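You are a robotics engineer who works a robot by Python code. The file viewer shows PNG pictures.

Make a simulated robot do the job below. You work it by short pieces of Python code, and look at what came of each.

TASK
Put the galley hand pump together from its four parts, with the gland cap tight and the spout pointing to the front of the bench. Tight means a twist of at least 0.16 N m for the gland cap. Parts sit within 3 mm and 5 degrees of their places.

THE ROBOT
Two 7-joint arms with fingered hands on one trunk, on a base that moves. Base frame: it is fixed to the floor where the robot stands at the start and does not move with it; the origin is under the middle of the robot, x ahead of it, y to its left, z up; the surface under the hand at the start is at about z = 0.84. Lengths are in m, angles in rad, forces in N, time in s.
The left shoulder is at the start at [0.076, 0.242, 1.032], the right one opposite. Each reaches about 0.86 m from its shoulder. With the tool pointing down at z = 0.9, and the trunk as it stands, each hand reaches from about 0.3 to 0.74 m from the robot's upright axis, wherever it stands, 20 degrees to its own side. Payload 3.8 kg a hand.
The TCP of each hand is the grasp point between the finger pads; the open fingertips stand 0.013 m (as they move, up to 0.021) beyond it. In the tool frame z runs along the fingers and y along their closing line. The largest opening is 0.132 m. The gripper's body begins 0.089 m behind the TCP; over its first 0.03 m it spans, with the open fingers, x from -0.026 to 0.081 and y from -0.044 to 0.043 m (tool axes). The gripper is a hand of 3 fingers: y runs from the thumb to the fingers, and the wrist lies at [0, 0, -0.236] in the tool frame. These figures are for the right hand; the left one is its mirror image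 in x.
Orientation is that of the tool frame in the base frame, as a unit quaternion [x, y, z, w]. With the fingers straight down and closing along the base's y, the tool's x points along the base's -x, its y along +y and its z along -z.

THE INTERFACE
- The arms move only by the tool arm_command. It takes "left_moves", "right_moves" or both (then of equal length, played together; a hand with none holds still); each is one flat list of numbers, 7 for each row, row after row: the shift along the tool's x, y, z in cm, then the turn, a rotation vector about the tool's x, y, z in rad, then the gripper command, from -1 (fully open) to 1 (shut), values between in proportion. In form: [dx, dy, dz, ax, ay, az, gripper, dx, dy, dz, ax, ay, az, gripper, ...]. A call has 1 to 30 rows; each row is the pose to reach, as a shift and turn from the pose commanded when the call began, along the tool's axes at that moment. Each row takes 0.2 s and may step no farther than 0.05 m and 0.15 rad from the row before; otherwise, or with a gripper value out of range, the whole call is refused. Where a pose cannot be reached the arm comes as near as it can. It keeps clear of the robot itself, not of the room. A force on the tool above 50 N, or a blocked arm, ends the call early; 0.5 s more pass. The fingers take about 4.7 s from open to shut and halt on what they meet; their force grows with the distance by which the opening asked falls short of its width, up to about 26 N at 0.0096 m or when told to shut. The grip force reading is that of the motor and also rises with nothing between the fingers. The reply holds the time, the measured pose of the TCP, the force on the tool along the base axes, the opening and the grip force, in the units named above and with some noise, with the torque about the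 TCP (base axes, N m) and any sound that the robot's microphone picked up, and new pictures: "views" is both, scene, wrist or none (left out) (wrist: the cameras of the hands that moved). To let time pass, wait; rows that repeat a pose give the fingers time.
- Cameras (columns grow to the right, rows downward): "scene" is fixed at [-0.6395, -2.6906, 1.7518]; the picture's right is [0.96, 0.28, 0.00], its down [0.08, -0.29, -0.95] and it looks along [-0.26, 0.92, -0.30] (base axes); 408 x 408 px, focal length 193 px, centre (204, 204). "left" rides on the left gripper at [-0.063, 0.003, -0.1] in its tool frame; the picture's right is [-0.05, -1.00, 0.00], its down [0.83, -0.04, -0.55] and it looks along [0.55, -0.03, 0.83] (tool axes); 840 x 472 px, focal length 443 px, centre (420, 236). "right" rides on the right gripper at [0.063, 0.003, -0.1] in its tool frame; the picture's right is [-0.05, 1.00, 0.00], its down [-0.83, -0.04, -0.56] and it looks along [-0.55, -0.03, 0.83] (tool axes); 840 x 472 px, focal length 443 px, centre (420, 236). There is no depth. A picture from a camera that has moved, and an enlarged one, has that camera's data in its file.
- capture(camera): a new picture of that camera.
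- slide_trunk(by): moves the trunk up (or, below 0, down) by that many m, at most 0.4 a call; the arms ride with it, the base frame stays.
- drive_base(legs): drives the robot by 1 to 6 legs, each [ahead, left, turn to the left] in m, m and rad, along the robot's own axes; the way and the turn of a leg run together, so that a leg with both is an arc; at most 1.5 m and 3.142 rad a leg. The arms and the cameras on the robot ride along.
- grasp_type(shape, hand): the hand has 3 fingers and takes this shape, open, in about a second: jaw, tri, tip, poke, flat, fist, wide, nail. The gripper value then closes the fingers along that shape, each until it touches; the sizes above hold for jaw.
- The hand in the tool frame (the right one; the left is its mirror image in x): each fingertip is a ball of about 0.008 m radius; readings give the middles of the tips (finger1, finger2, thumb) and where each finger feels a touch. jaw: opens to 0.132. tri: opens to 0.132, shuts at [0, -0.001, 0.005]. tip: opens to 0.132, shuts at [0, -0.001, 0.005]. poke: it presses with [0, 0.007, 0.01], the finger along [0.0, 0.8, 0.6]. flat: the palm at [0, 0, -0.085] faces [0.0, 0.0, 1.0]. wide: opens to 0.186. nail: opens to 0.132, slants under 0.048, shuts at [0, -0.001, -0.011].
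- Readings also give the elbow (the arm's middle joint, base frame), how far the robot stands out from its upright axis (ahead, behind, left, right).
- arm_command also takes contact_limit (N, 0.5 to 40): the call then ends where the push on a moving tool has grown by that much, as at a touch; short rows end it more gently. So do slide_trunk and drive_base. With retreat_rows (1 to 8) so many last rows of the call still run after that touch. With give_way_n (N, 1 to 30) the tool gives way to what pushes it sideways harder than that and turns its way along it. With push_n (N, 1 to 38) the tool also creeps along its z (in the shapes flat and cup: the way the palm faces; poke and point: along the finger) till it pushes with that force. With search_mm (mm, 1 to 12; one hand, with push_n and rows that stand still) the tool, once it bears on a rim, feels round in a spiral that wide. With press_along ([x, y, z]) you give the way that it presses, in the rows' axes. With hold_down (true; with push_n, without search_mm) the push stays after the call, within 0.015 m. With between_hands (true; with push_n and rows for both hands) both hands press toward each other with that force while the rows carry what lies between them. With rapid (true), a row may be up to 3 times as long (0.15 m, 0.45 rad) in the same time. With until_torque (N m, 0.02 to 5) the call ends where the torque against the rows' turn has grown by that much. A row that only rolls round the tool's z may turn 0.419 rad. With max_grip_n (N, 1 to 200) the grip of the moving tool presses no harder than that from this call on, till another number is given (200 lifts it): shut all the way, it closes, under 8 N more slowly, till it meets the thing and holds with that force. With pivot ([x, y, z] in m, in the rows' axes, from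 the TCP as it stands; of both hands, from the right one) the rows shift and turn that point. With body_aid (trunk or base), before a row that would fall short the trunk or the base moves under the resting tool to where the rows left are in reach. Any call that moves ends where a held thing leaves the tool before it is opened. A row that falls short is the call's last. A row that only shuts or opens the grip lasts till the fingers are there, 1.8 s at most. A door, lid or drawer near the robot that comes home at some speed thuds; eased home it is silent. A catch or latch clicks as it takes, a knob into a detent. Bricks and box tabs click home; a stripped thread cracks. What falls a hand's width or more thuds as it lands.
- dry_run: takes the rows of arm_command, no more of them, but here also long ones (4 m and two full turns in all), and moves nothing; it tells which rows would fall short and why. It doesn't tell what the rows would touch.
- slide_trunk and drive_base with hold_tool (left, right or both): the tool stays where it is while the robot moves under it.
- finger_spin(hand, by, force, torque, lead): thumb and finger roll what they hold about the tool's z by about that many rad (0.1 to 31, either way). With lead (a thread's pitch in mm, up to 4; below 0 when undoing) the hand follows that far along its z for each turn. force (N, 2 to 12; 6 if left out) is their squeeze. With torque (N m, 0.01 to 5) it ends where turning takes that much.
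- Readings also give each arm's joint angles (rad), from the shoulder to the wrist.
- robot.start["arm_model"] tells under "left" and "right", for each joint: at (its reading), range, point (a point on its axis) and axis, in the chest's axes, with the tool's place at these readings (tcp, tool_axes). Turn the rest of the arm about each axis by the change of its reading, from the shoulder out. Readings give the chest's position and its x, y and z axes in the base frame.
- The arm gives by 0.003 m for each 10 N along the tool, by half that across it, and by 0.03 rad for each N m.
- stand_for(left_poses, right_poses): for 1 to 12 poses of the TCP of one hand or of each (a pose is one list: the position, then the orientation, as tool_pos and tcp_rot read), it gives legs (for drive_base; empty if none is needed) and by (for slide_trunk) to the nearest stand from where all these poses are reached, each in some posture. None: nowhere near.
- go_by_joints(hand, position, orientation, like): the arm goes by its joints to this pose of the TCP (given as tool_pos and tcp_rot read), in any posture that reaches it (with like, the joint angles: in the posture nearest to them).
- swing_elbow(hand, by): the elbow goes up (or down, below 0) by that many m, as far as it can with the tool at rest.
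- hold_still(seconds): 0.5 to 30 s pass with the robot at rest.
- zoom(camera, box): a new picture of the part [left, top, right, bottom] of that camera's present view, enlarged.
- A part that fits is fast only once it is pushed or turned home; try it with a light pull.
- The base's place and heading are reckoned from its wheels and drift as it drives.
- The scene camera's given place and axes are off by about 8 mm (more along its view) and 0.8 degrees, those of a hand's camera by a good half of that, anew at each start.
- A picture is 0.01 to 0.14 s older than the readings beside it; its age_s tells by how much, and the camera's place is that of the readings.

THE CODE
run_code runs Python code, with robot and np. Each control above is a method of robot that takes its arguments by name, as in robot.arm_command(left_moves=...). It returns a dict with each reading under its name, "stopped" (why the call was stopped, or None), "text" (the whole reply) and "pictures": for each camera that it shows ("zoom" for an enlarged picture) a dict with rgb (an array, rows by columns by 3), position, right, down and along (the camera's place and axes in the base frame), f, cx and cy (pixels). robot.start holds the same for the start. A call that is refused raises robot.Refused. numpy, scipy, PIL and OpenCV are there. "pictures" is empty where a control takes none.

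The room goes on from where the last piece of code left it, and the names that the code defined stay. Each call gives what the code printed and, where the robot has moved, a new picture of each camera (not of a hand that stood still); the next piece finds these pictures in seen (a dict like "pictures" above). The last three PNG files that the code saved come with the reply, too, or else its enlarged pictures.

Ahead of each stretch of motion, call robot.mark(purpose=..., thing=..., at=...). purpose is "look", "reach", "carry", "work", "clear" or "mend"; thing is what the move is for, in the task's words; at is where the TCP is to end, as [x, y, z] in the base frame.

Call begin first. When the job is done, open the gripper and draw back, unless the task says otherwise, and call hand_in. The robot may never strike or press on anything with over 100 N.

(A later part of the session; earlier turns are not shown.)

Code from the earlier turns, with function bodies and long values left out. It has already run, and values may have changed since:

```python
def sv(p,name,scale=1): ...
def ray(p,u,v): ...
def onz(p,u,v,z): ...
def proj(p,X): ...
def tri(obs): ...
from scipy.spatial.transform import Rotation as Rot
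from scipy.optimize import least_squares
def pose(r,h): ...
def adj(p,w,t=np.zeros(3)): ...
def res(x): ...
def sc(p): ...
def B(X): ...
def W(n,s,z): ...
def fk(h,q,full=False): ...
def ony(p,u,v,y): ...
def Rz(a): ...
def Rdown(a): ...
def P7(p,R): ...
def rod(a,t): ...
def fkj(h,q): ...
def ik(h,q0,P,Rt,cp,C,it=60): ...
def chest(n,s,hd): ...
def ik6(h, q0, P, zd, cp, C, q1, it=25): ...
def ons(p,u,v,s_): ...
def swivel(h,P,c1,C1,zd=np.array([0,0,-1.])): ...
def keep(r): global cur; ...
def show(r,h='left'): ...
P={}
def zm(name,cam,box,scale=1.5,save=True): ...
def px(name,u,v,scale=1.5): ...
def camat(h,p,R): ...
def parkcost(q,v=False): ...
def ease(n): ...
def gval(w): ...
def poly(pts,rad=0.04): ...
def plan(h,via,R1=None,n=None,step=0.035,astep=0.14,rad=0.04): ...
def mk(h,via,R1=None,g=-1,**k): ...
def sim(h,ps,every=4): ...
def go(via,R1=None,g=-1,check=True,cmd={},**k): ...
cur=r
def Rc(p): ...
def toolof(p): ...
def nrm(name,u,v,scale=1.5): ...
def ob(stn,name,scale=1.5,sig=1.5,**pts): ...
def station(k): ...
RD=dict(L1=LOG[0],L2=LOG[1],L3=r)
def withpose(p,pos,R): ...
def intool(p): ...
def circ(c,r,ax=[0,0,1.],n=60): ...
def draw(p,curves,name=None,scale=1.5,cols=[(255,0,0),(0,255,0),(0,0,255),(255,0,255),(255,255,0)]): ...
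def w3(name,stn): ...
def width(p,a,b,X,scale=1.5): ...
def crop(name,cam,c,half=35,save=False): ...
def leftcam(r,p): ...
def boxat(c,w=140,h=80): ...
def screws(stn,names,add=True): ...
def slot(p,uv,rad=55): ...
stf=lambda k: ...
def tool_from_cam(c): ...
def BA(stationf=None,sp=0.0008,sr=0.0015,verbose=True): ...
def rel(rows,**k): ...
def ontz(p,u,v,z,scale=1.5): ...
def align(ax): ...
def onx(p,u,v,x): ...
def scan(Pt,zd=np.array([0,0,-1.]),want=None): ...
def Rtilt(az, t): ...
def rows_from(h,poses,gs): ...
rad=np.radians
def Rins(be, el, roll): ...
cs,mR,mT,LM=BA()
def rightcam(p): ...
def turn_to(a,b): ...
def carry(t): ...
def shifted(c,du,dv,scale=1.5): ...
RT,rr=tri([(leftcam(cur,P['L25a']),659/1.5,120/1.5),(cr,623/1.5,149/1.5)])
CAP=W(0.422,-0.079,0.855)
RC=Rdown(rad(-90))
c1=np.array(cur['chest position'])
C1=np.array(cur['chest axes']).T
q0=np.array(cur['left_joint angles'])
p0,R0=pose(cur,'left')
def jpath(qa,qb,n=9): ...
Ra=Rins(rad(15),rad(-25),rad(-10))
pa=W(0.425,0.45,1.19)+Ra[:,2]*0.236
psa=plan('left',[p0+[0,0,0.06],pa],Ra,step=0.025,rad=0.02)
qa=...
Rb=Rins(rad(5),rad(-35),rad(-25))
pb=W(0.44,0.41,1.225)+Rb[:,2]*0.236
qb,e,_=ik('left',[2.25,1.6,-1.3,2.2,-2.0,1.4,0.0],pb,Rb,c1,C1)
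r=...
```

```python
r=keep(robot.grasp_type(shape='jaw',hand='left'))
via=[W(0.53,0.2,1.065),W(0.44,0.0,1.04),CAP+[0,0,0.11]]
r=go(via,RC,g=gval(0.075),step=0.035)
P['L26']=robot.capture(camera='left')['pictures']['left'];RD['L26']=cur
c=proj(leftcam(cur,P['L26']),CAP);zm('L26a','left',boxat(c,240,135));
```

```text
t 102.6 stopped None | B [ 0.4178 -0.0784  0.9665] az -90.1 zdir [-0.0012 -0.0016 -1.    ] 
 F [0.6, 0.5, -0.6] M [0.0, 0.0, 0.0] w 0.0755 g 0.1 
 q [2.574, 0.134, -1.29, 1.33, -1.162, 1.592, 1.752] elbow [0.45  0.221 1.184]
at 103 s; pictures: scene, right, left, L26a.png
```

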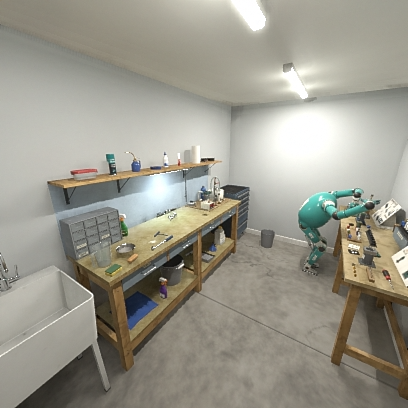

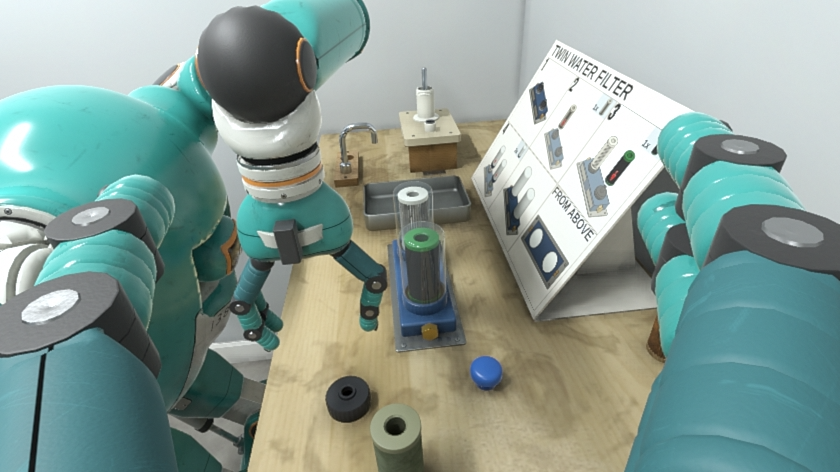

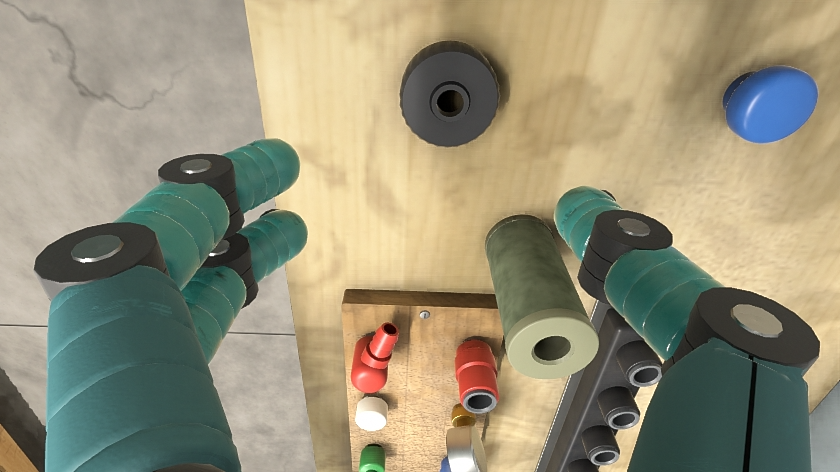

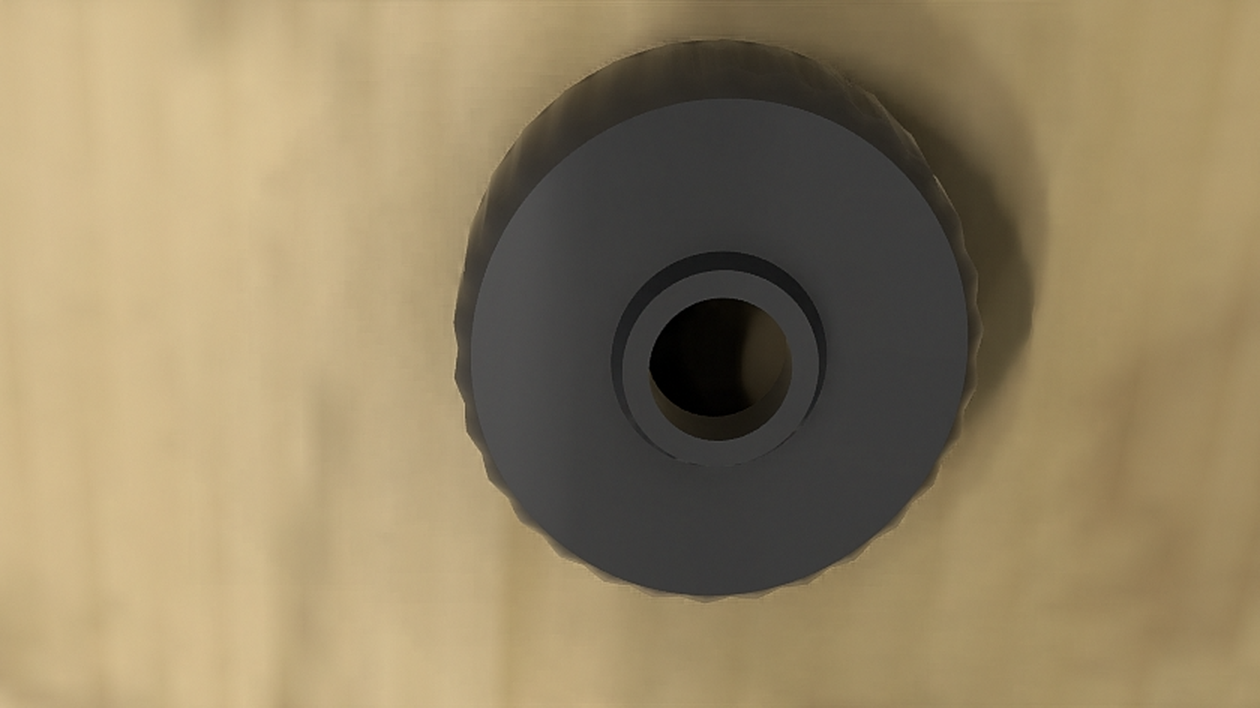

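```python
cl=leftcam(cur,P['L26a']);cr=withpose(P['Rcap'],*cs['R8'])
X,rr=tri([(cl,720/1.5,370/1.5),(cr,605/1.5,277/1.5)]);print(B(X),rr)
# heights from the right view: near edge of bottom, top face, boss
bn=onz(cr,600/1.5,558/1.5,0.840);print('bottom near',B(bn))
for z in (0.858,0.861,0.864):
    Xc=onz(cl,720/1.5,370/1.5,z);print(z,B(Xc),'hole',width(cl,(649,369),(791,369),Xc),'face',width(cl,(471,347),(968,347),Xc-[0,0,.003]),'outer',width(cl,(455,340),(982,340),Xc-[0,0,.005]))
Xr=onz(cr,605/1.5,277/1.5,0.861)
a=draw(cr,[circ([Xr[0],Xr[1],0.840],0.0255),circ([Xr[0],Xr[1],0.858],0.024),circ(Xr,0.0068)],'o.png')
zm('L26k','left',boxat((770,104),160,90));
```

```text
[ 0.4294 -0.0769  0.8646] [array([-0.4,  0.1]), array([ 0.3, -0.1])]
bottom near [ 0.4259 -0.0985  0.84  ]
0.858 [ 0.43   -0.0789  0.858 ] hole 0.013261166095485537 face 0.046730254379302956 outer 0.049901242148223196
0.861 [ 0.4297 -0.078   0.861 ] hole 0.013077530332424026 face 0.04609119075117717 outer 0.049224430988838656
0.864 [ 0.4295 -0.077   0.864 ] hole 0.012893894569362513 face 0.04545212726629367 outer 0.04854762024041133
at 103 s; pictures: o.png, L26k.png
```

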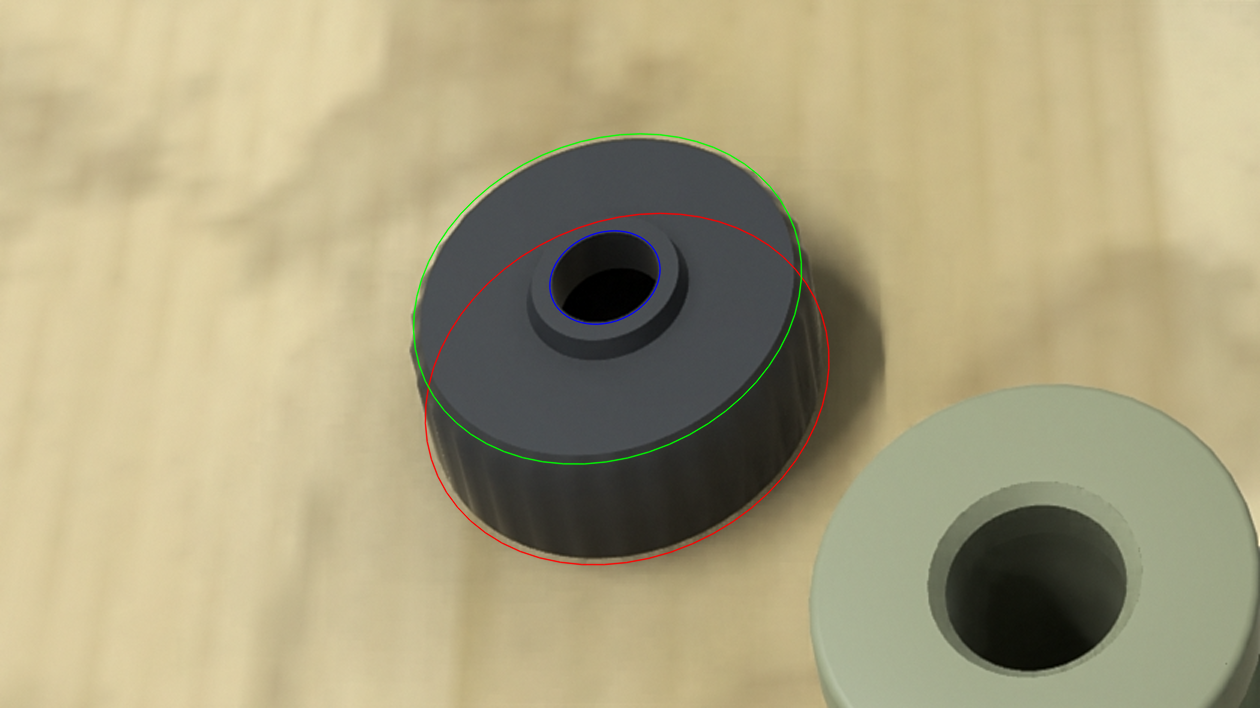

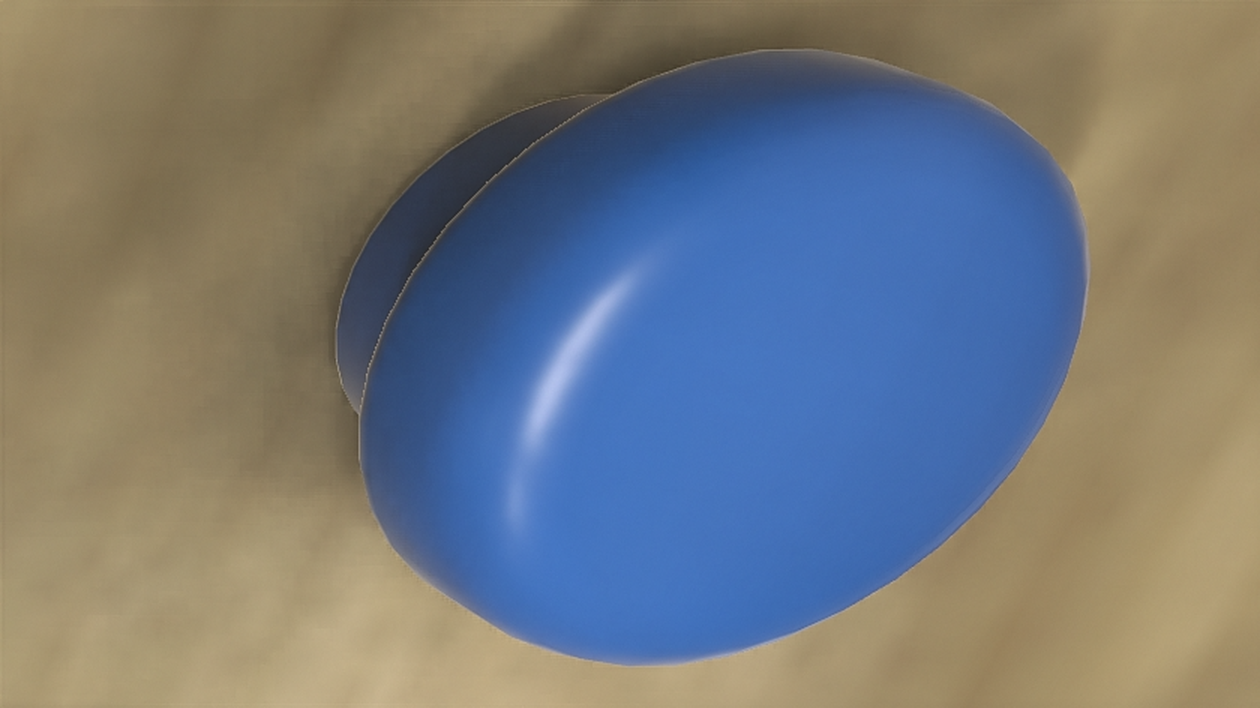

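```python
CAP=W(0.4297,-0.078,0.8565)
robot.mark(purpose='reach',thing='gland cap',at=[float(a) for a in CAP])
r=go([CAP+W(0.001,0,0.045),CAP+W(0.001,0,0.003)],RC,g=gval(0.064),step=0.025);print(r['left_fingertips'])
zm('L27a','left',[230,90,630,320]);
```

```text
t 104.4 stopped None | B [ 0.4324 -0.0768  0.8582] az -90.1 zdir [ 0.  0. -1.] 
 F [0.3, 0.1, -0.4] M [0.0, 0.02, -0.05] w 0.0639 g 0.0 
 q [2.416, 0.096, -1.433, 1.396, -1.3, 1.431, 1.772] elbow [0.466 0.218 1.126]
[[-0.012, 0.0396, 0.0044], [0.0123, 0.04, 0.0059], [0.0002, -0.0419, 0.0036]]
at 104 s; pictures: scene, right, left, L27a.png
```

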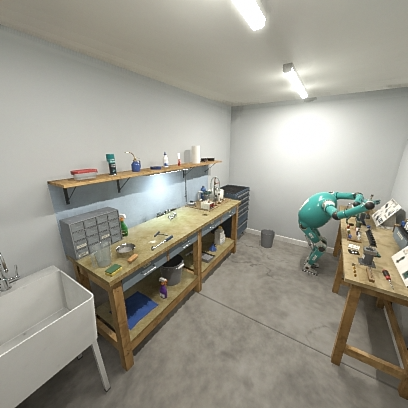

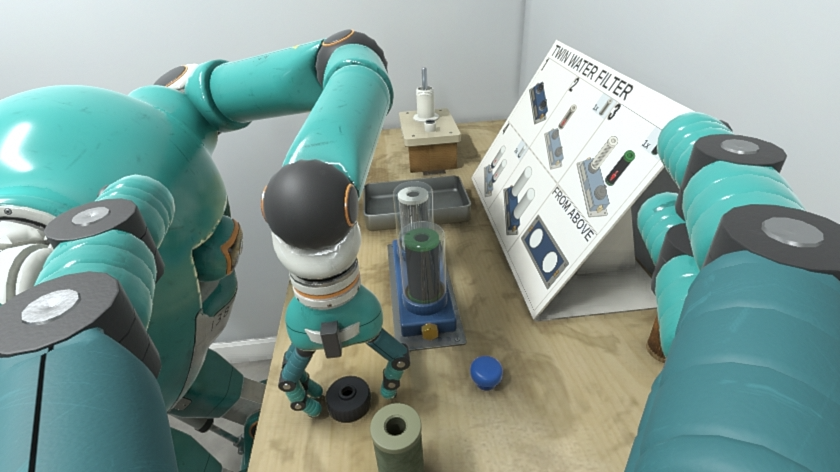

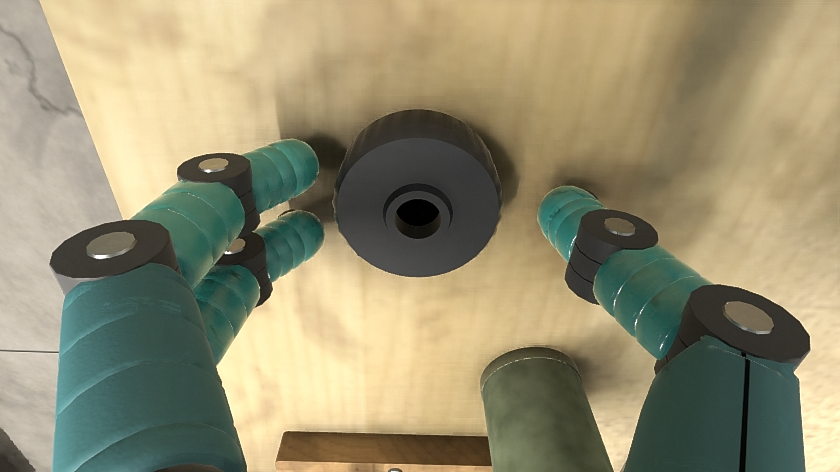

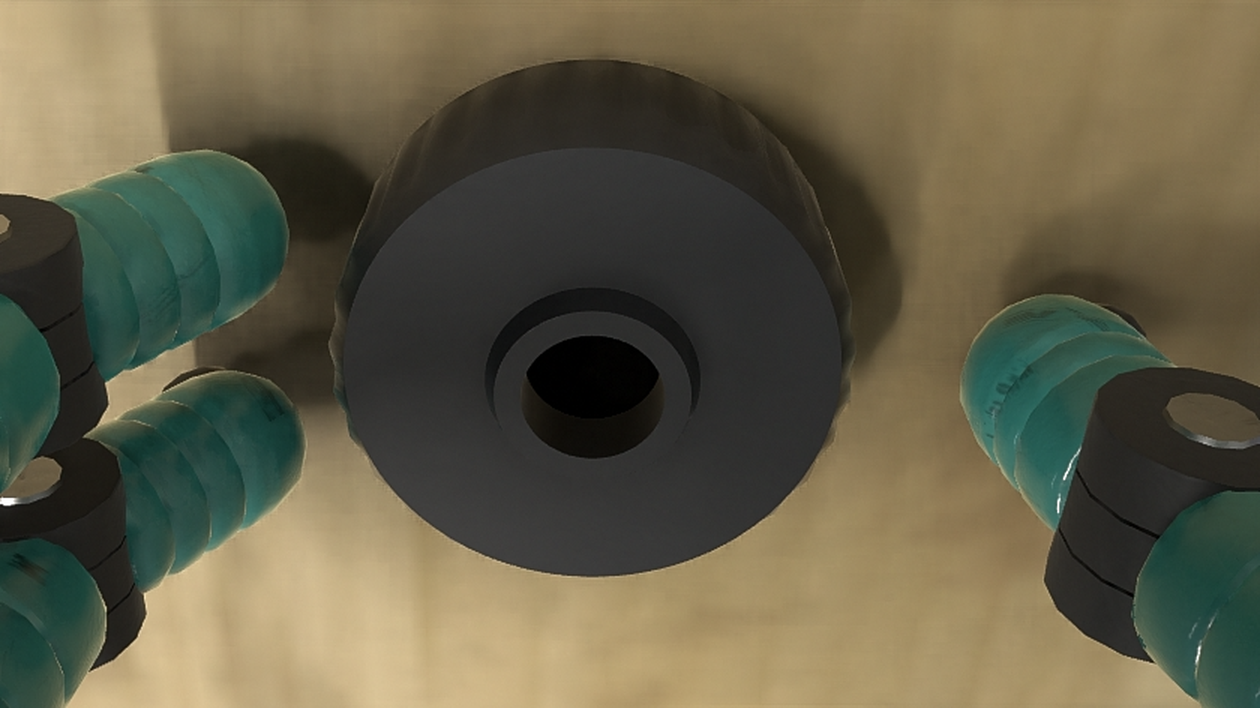

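```python
def fitcirc(c,ext,x0,rad_=None,z=None,ax=[0,0,1.],scale=1.5):
    # ext: left,right,top,bottom extremes in the picture; fit centre (and radius if z is given)
    def f(x):
        cen=[x[0],x[1],z] if z is not None else x;rr=x[2] if z is not None else rad_
        uv=proj(c,circ(cen,rr,ax,720))*scale;m=[uv[:,0].min(),uv[:,0].max(),uv[:,1].min(),uv[:,1].max()]
        return [a-b for a,b in zip(m,ext) if b is not None]
    s=least_squares(f,x0,x_scale=1e-3);return s.x,s.fun.round(1)
ca=leftcam(RD['L26'],P['L26a']);cb=leftcam(cur,P['L27a'])
print(B(tri([(ca,720/1.5,370/1.5),(cb,593/1.5,399/1.5)])[0]))
x,f=fitcirc(ca,[471,968,99,596],[*CAP[:2],0.023],z=0.8585);print(B(x),f)
x,f=fitcirc(cb,[343,843,148,577],[*CAP[:2],0.023],z=0.8585);print(B(x),f);RF=x[2]
x2,f=fitcirc(cb,[522,664,336,458],[*CAP[:2],0.0065],z=0.8615);print(B(x2),f)
p0,R0=pose(cur,'left');d=R0.T@(np.r_[x[:2],0.8565]-p0)-[0,0.001,0];print(d)
r=rel([[*(d*100*0.6),0,0,0,gval(0.06)]]+[[*(d*100),0,0,0,1]]*4,max_grip_n=16,contact_limit=6)
zm('L28a','left',[230,90,630,320]);
```

```text
[ 0.4297 -0.0797  0.8552]
[ 0.4298 -0.078   0.0231] [-0.1  0.1  0.1 -0.1]
[ 0.429  -0.0758  0.023 ] [ 0.3 -0.3 -0.4  0.4]
[ 0.429  -0.0756  0.0064] [-0.3  0.3  0.3 -0.4]
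[-0.001   0.0023  0.0017]
t 105.9 stopped None | B [ 0.4302 -0.0759  0.8576] az -90.1 zdir [ 0.  0. -1.] 
 F [-0.3, 0.3, 0.5] M [-0.02, -0.01, -0.01] w 0.0417 g 16.1 
 q [2.414, 0.101, -1.435, 1.414, -1.302, 1.426, 1.784] elbow [0.468 0.219 1.131]
{'left_mean force': [-0.06, -0.19, 0.19], 'left_fingertips': [[-0.0119, 0.0291, 0.0049], [0.0121, 0.0296, 0.0052], [0.0001, -0.0285, 0.0034]], 'left_touch': [[-0.0089, 0.0226, 0.0053], [0.0089, 0.0254, 0.0052], [0.0004, -0.0213, 0.0052]]} ["left joints allow a turn about the tool's z of: [4.712, -1.222]"]
at 106 s; pictures: scene, right, left, L28a.png
```

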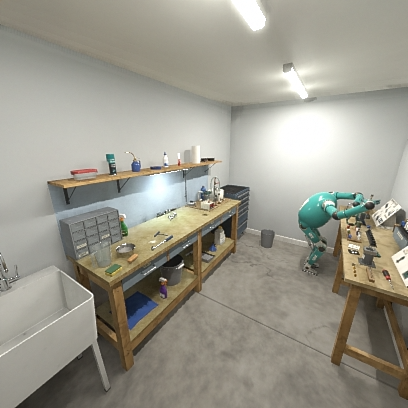

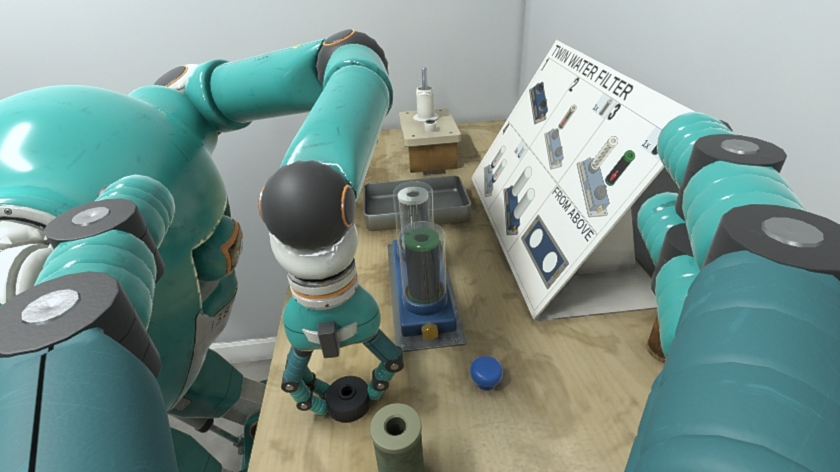

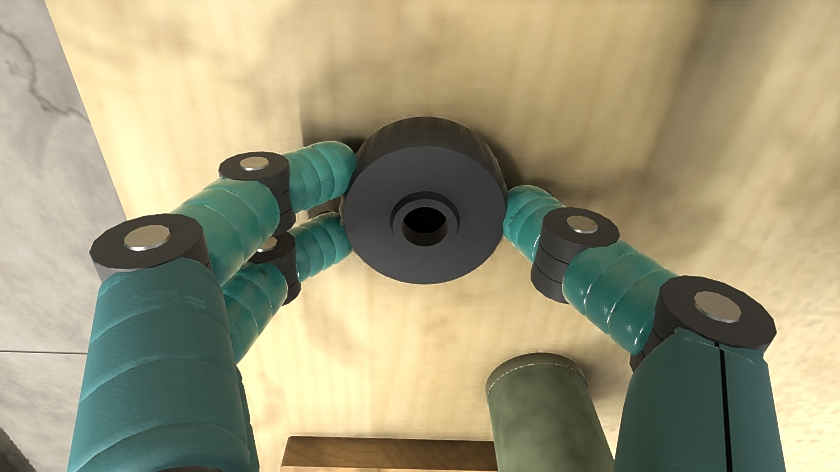

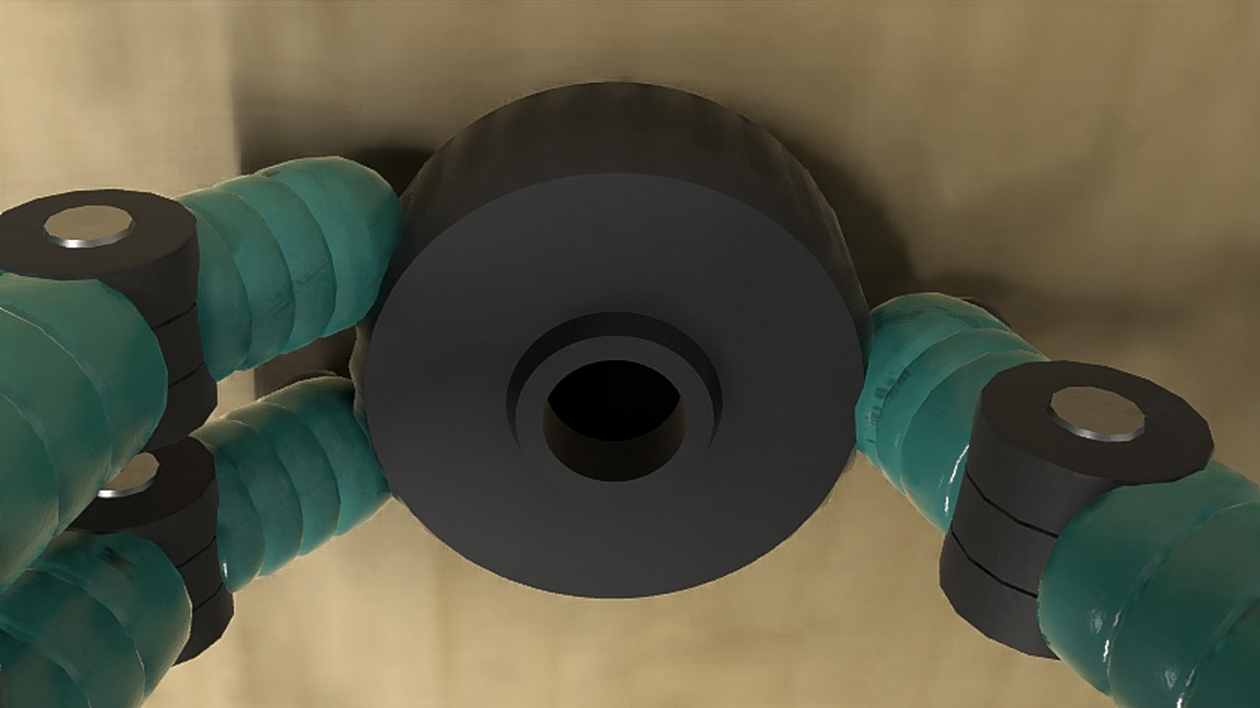

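```python
robot.mark(purpose='carry',thing='gland cap',at=[float(a) for a in LM['bar']+[0,0,0.008]])
r=rel([[0,0,-z,0,0,0,1] for z in (0.4,1.2,2.2,3.0)])
zm('L29a','left',[230,90,630,320]);
p0,R0=pose(cur,'left');H=np.r_[RT[:2],1.068]+W(0,0.001,0)
via=[W(0.43,-0.07,1.025),W(0.5,0.25,1.05),W(0.57,0.5,1.07),H]
ps=plan('left',via,Rdown(0),step=0.036,rad=0.05);print(len(ps))
ch=ps[::2]+[ps[-1],(H-[0,0,0.04],Rdown(0)),(H-[0,0,0.07],Rdown(rad(65)))]+[(H-[0,0,0.075],Rdown(rad(a))) for a in (0,-80,-160,-250)]
print(robot.dry_run(left_moves=rows_from('left',ch,[1]*len(ch)))['text']);sim('left',ch,2)
```

```text
t 107.1 stopped None | B [ 0.4319 -0.0763  0.8866] az -90.1 zdir [ 0.0004 -0.0028 -1.    ] 
 F [-0.3, -0.2, 0.2] M [0.02, 0.0, -0.01] w 0.0416 g 15.8 
 q [2.454, 0.117, -1.393, 1.398, -1.265, 1.47, 1.772] elbow [0.461 0.222 1.145]
{'left_mean force': None, 'left_fingertips': [[-0.0126, 0.0275, 0.0051], [0.0115, 0.0295, 0.0047], [0.0001, -0.0285, 0.0034]], 'left_touch': [[-0.0097, 0.0229, 0.0048], [0.0086, 0.0238, 0.0045], [-0.0003, -0.0227, 0.0048]]} ["left joints allow a turn about the tool's z of: [4.712, -1.571]"]
26
every row is in reach
left fingertips at the last pose, as now bent (base frame): [[0.773, 0.406, 0.99], [0.772, 0.43, 0.99], [0.715, 0.414, 0.991]]
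0 [ 2.46  0.12 -1.39  1.39 -1.26  1.48  1.78] 0.0 elbow [0.46 0.22 1.15] wrist [ 0.43 -0.08  1.13]
2 [ 2.64  0.22 -1.27  1.31 -1.09  1.66  1.95] 0.0 elbow [0.44 0.24 1.21] wrist [ 0.43 -0.06  1.25]
4 [ 2.57  0.63 -1.26  1.69 -1.03  1.68  2.19] 0.0 elbow [0.47 0.37 1.23] wrist [0.46 0.08 1.27]
6 [ 2.52  1.03 -1.27  1.9  -0.99  1.73  2.27] 0.0 elbow [0.44 0.5  1.22] wrist [0.49 0.21 1.28]
8 [ 2.5   1.38 -1.34  1.89 -1.01  1.83  2.18] 0.0 elbow [0.38 0.59 1.2 ] wrist [0.53 0.35 1.29]
10 [ 2.52  1.58 -1.46  1.67 -1.13  1.93  2.  ] 0.0 elbow [0.34 0.63 1.19] wrist [0.56 0.48 1.3 ]
12 [ 2.54  1.61 -1.6   1.31 -1.28  1.96  1.8 ] 0.0 elbow [0.33 0.64 1.18] wrist [0.6 0.6 1.3]
14 [ 2.53  1.65 -1.7   1.38 -1.26  1.85  1.81] 0.0 elbow [0.32 0.65 1.17] wrist [0.6  0.61 1.26]
16 [ 2.49  1.68 -1.74  1.45 -1.26  1.75  1.83] 0.0001 elbow [0.31 0.65 1.17] wrist [0.6  0.61 1.23]
18 [ 2.41  1.69 -1.65  1.45 -1.28  1.77 -0.96] 0.0001 elbow [0.31 0.65 1.16] wrist [0.6  0.61 1.23]
19 [ 2.37  1.69 -1.6   1.45 -1.28  1.78 -2.53] 0.0 elbow [0.31 0.65 1.16] wrist [0.6  0.61 1.23]
at 107 s; pictures: scene, right, left, L29a.png
```

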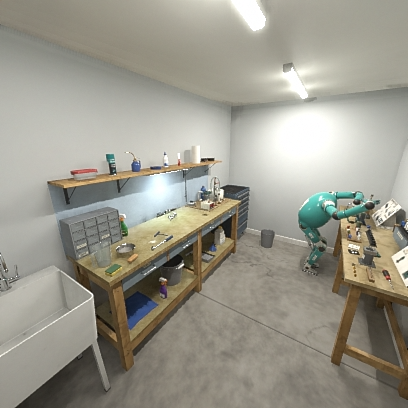

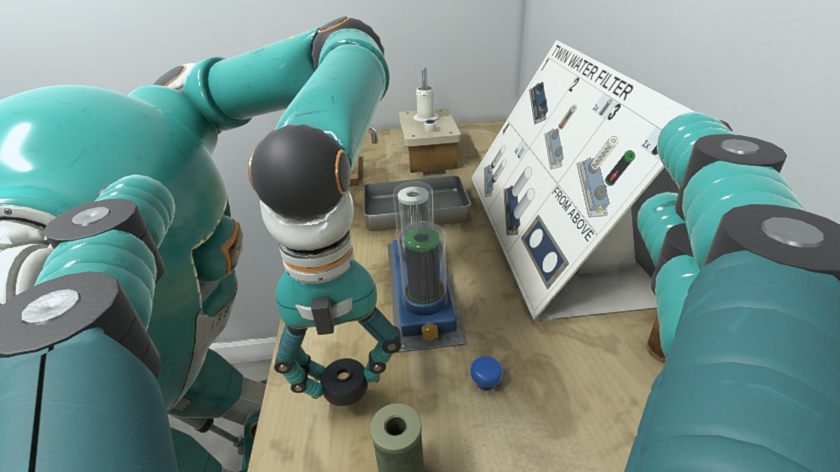

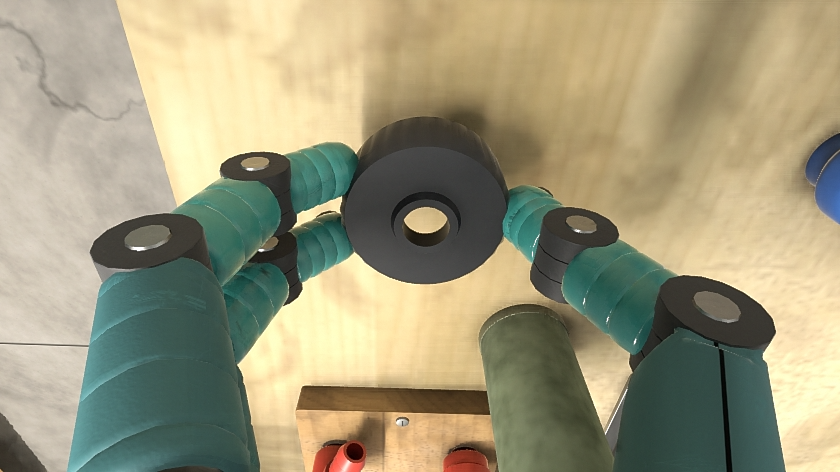

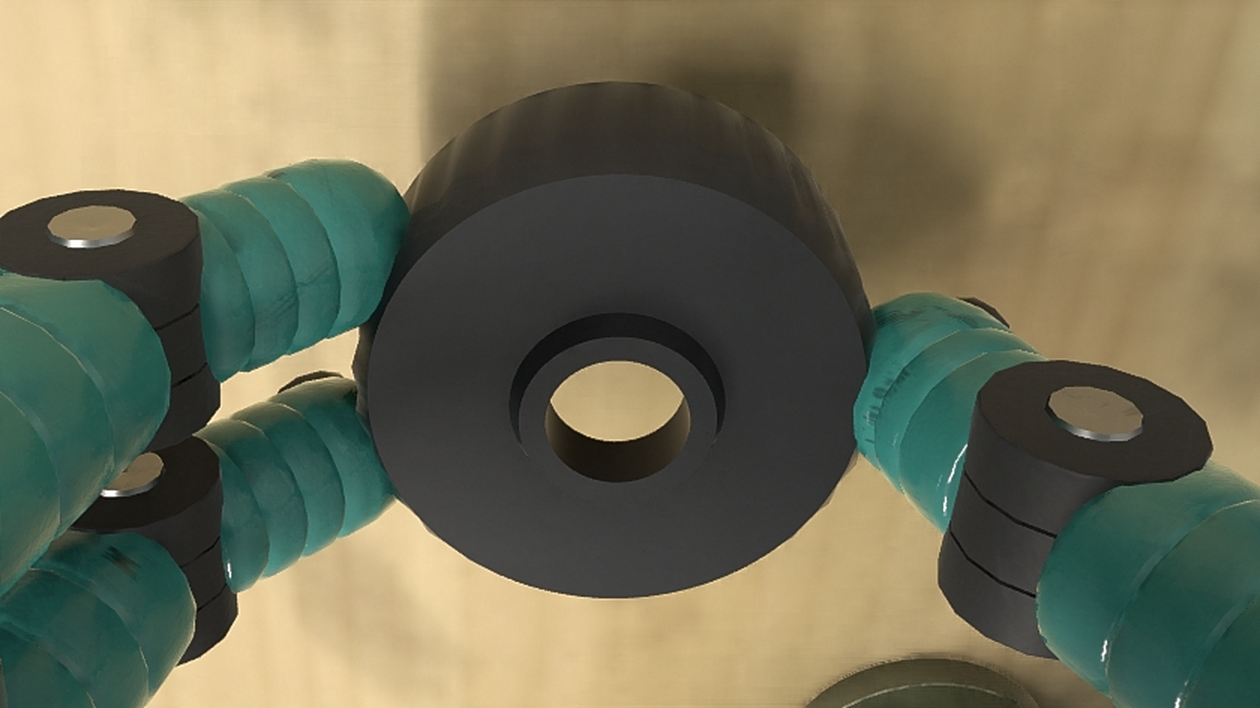

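```python
H[2]=1.062
via=[W(0.43,-0.07,1.025),W(0.5,0.25,1.05),W(0.57,0.5,1.068),H]
r=go(via,Rdown(0),g=1,step=0.036,rad=0.05);print(r['left_fingertips'],r.get('left_touch'),r.get('heard'))
zm('L30a','left',[230,90,630,320]);zm('L30b','left',[240,0,580,190]);zm('R30a','right',[355,35,495,125]);
```

```text
t 112.7 stopped None | B [0.5993 0.6064 1.0625] az -0.1 zdir [-0.0031 -0.0065 -1.    ] 
 F [0.6, -0.3, 0.5] M [0.0, 0.0, -0.01] w 0.0416 g 15.6 
 q [2.342, 1.611, -1.344, 1.293, -1.346, 2.018, 1.81] elbow [0.335 0.642 1.164]
[[-0.0126, 0.0275, 0.0051], [0.0115, 0.0295, 0.0047], [0.0001, -0.0285, 0.0034]] [[-0.0108, 0.0229, 0.0045], [0.009, 0.0239, 0.0043], [0.0, -0.0226, 0.0045]] None
at 113 s; pictures: scene, left, L30a.png, L30b.png, R30a.png
```

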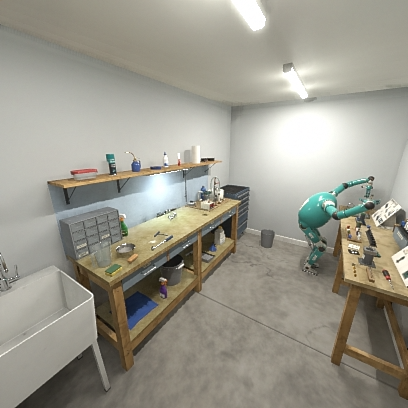

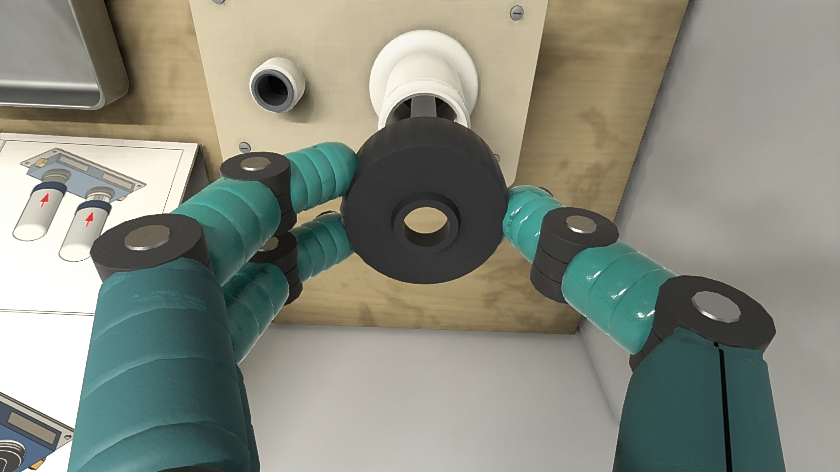

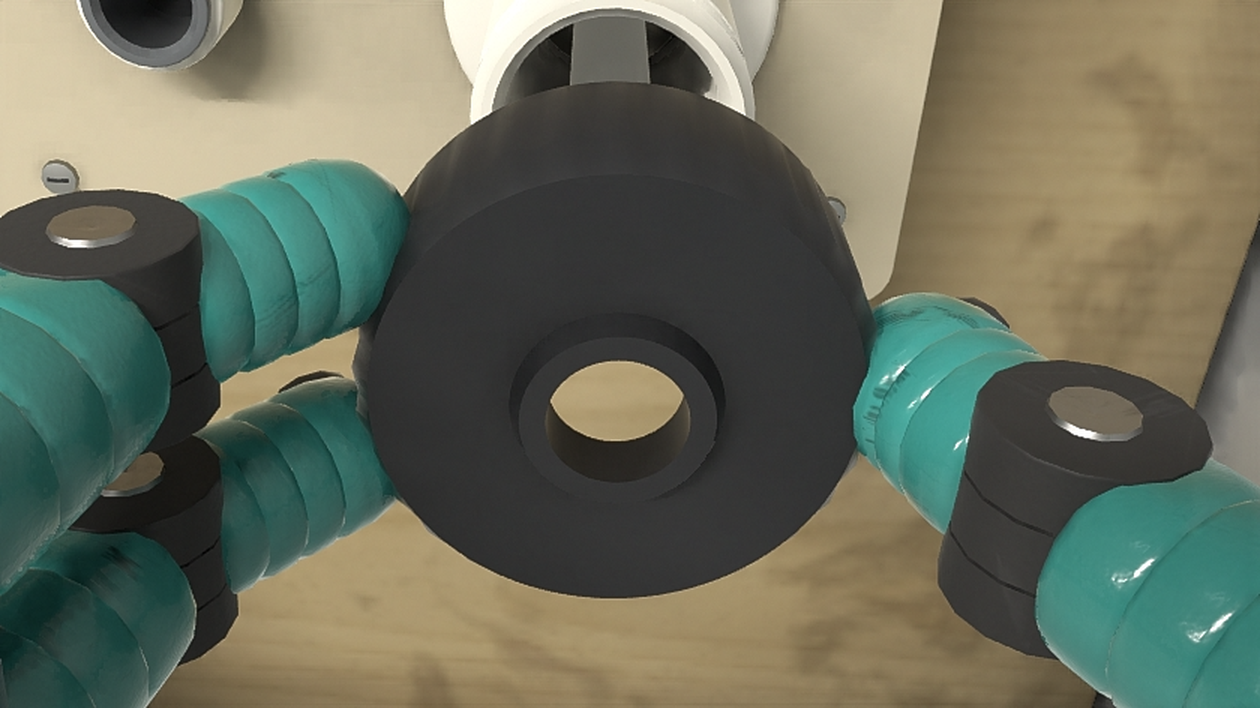

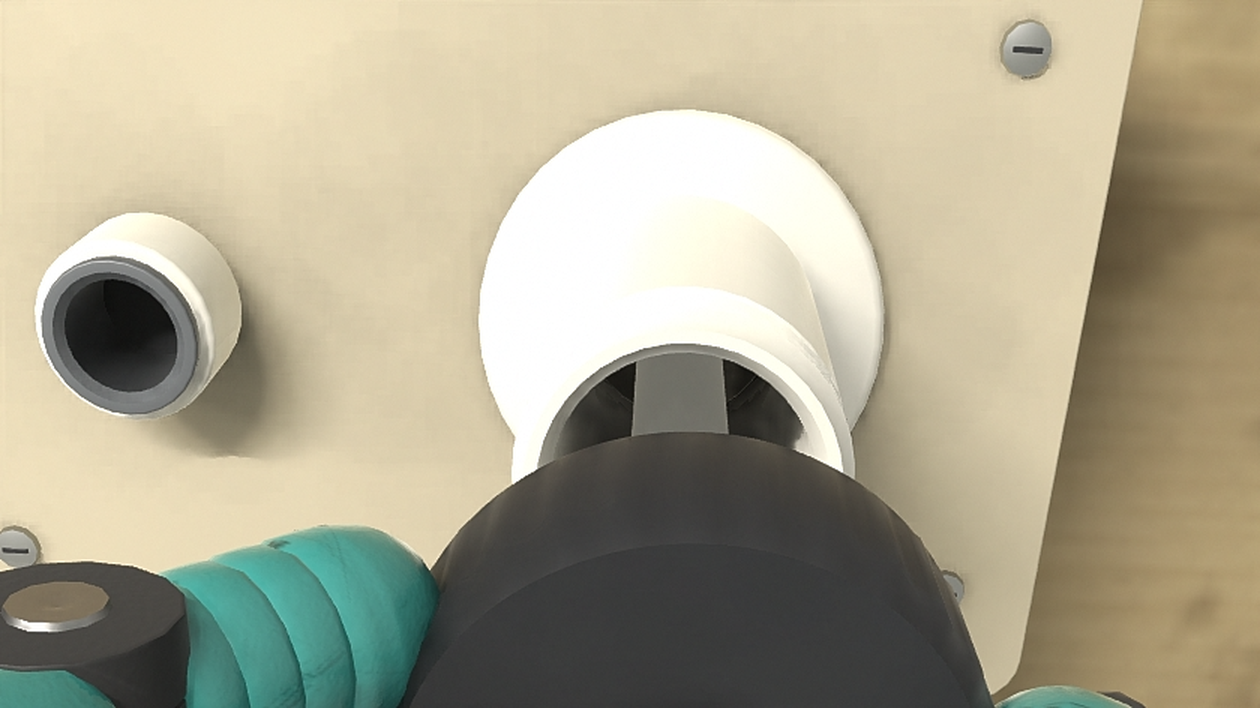

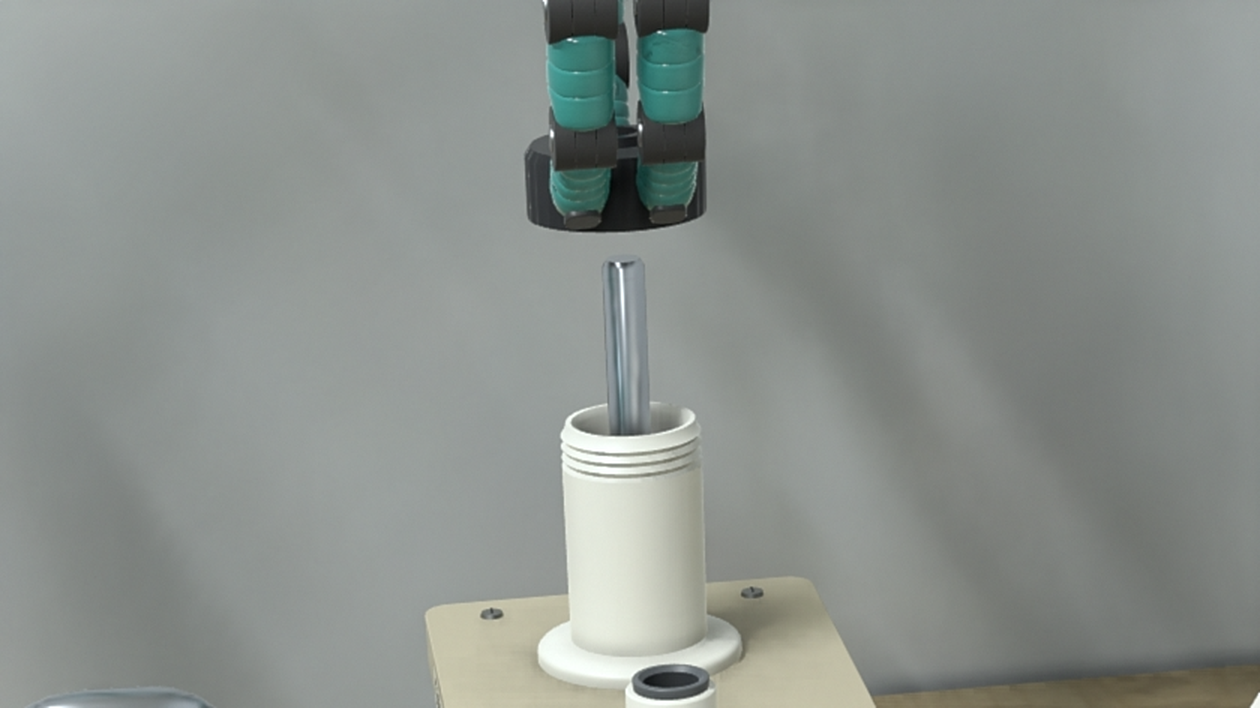

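```python
def pnp(name,pts,r=None,scale=1.5):
    # refine the left tool pose on known landmarks; returns tool p,R
    r=r or cur;p=np.array(r['left_tool_pos']);R=toolof(P[pts[0][0]] if name is None else P[name])[1]
    def f(x):
        R1=Rot.from_rotvec(x[:3]).as_matrix()@R;pos=p+x[3:]+R1@mT;e=[]
        for nm,l,u,v in pts:
            e+=list((proj(withpose(P[nm],pos,R1@mR),LM[l])*scale-[u,v])/2.5)
        return e+list(x[:3]/0.001)+list(x[3:]/0.001)
    s=least_squares(f,np.zeros(6),x_scale=1e-3);print('pnp',s.x[:3],B(s.x[3:]),s.fun[:-6].round(1))
    return p+s.x[3:],Rot.from_rotvec(s.x[:3]).as_matrix()@R
pt,Rt=pnp(None,[('L30b','p3',1027,50),('L30b','p2',15,551),('L30b','sock',119,337)])
ci=intool(P['L30a'])
xf,f=fitcirc(ci,[368,865,175,598],[0,0.001,-0.001],rad_=RF);print('face',xf,f)
xh,f=fitcirc(ci,[546,690,361,482],[0,0.001,0.0065],z=xf[2]-0.003);print('hole',xh,f)
CT=np.array([xf[0],xf[1],0.0]);cw=pt+Rt@CT;print('cap-rod',B(cw-RT),'cap-bar',B(cw-LM['bar']))
cr=withpose(P['R30a'],*cs['R8']);cr=shifted(cr,*(np.array([491,612])-proj(cr,LM['p3'])*1.5))
print('right: cap',ons(cr,617/1.5,214/1.5,0.605),'rod',ons(cr,623/1.5,260/1.5,0.605),'bar',ons(cr,631/1.5,420/1.5,0.605))
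```

```text
pnp [-0.0001  0.      0.    ] [ 0.0003 -0.0005  0.0003] [ 0.  -0.1 -0.4 -0.3  0.1  0.5]
face [ 0.0011  0.0011 -0.0009] [ 0.2 -0.2 -0.2  0.2]
hole [0.0008 0.001  0.0065] [ 0.1 -0.1 -0.1  0.1]
cap-rod [-0.0008 -0.0001  0.0284] cap-bar [-0.0003 -0.0002  0.0722]
right: cap [0.6005 0.605  1.0463] rod [0.6017 0.605  1.0341] bar [0.6021 0.605  0.9906]
at 113 s; pictures: none, as the robot has not moved
```

```python
p0,R0=pose(cur,'left');o=W(0.001,0.0001,0);R1=Rdown(0)
ps=[(p0+o*min(1,z/0.01)-[0,0,z],R0@Rot.from_rotvec(Rot.from_matrix(R0.T@R1).as_rotvec()*min(1,z/0.01)).as_matrix()) for z in (0.003,0.008,0.013,0.018,0.022,0.025,0.028,0.031,0.035,0.038)]
r=rel(rows_from('left',ps,[1]*len(ps)),contact_limit=3)
zm('L31a','left',[230,90,630,320]);zm('L31b','left',[200,0,580,190]);zm('R31a','right',[355,35,495,125]);
```

```text
t 115.0 stopped None | B [0.6016 0.6059 1.026 ] az 0.2 zdir [-0.0008  0.0059 -1.    ] 
 F [-0.1, -0.4, -0.4] M [-0.01, -0.01, 0.0] w 0.0416 g 16.2 
 q [2.304, 1.655, -1.414, 1.391, -1.323, 1.904, 1.834] elbow [0.325 0.65  1.161]
{'left_mean force': None, 'left_fingertips': [[-0.0126, 0.0275, 0.0051], [0.0115, 0.0295, 0.0047], [0.0001, -0.0285, 0.0034]], 'left_touch': [[-0.0098, 0.023, 0.0054], [0.0088, 0.0243, 0.0044], [-0.0007, -0.0224, 0.0048]]} ["left joints allow a turn about the tool's z of: [4.712, -1.047]"]
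at 115 s; pictures: scene, right, left, L31a.png, L31b.png, R31a.png
```

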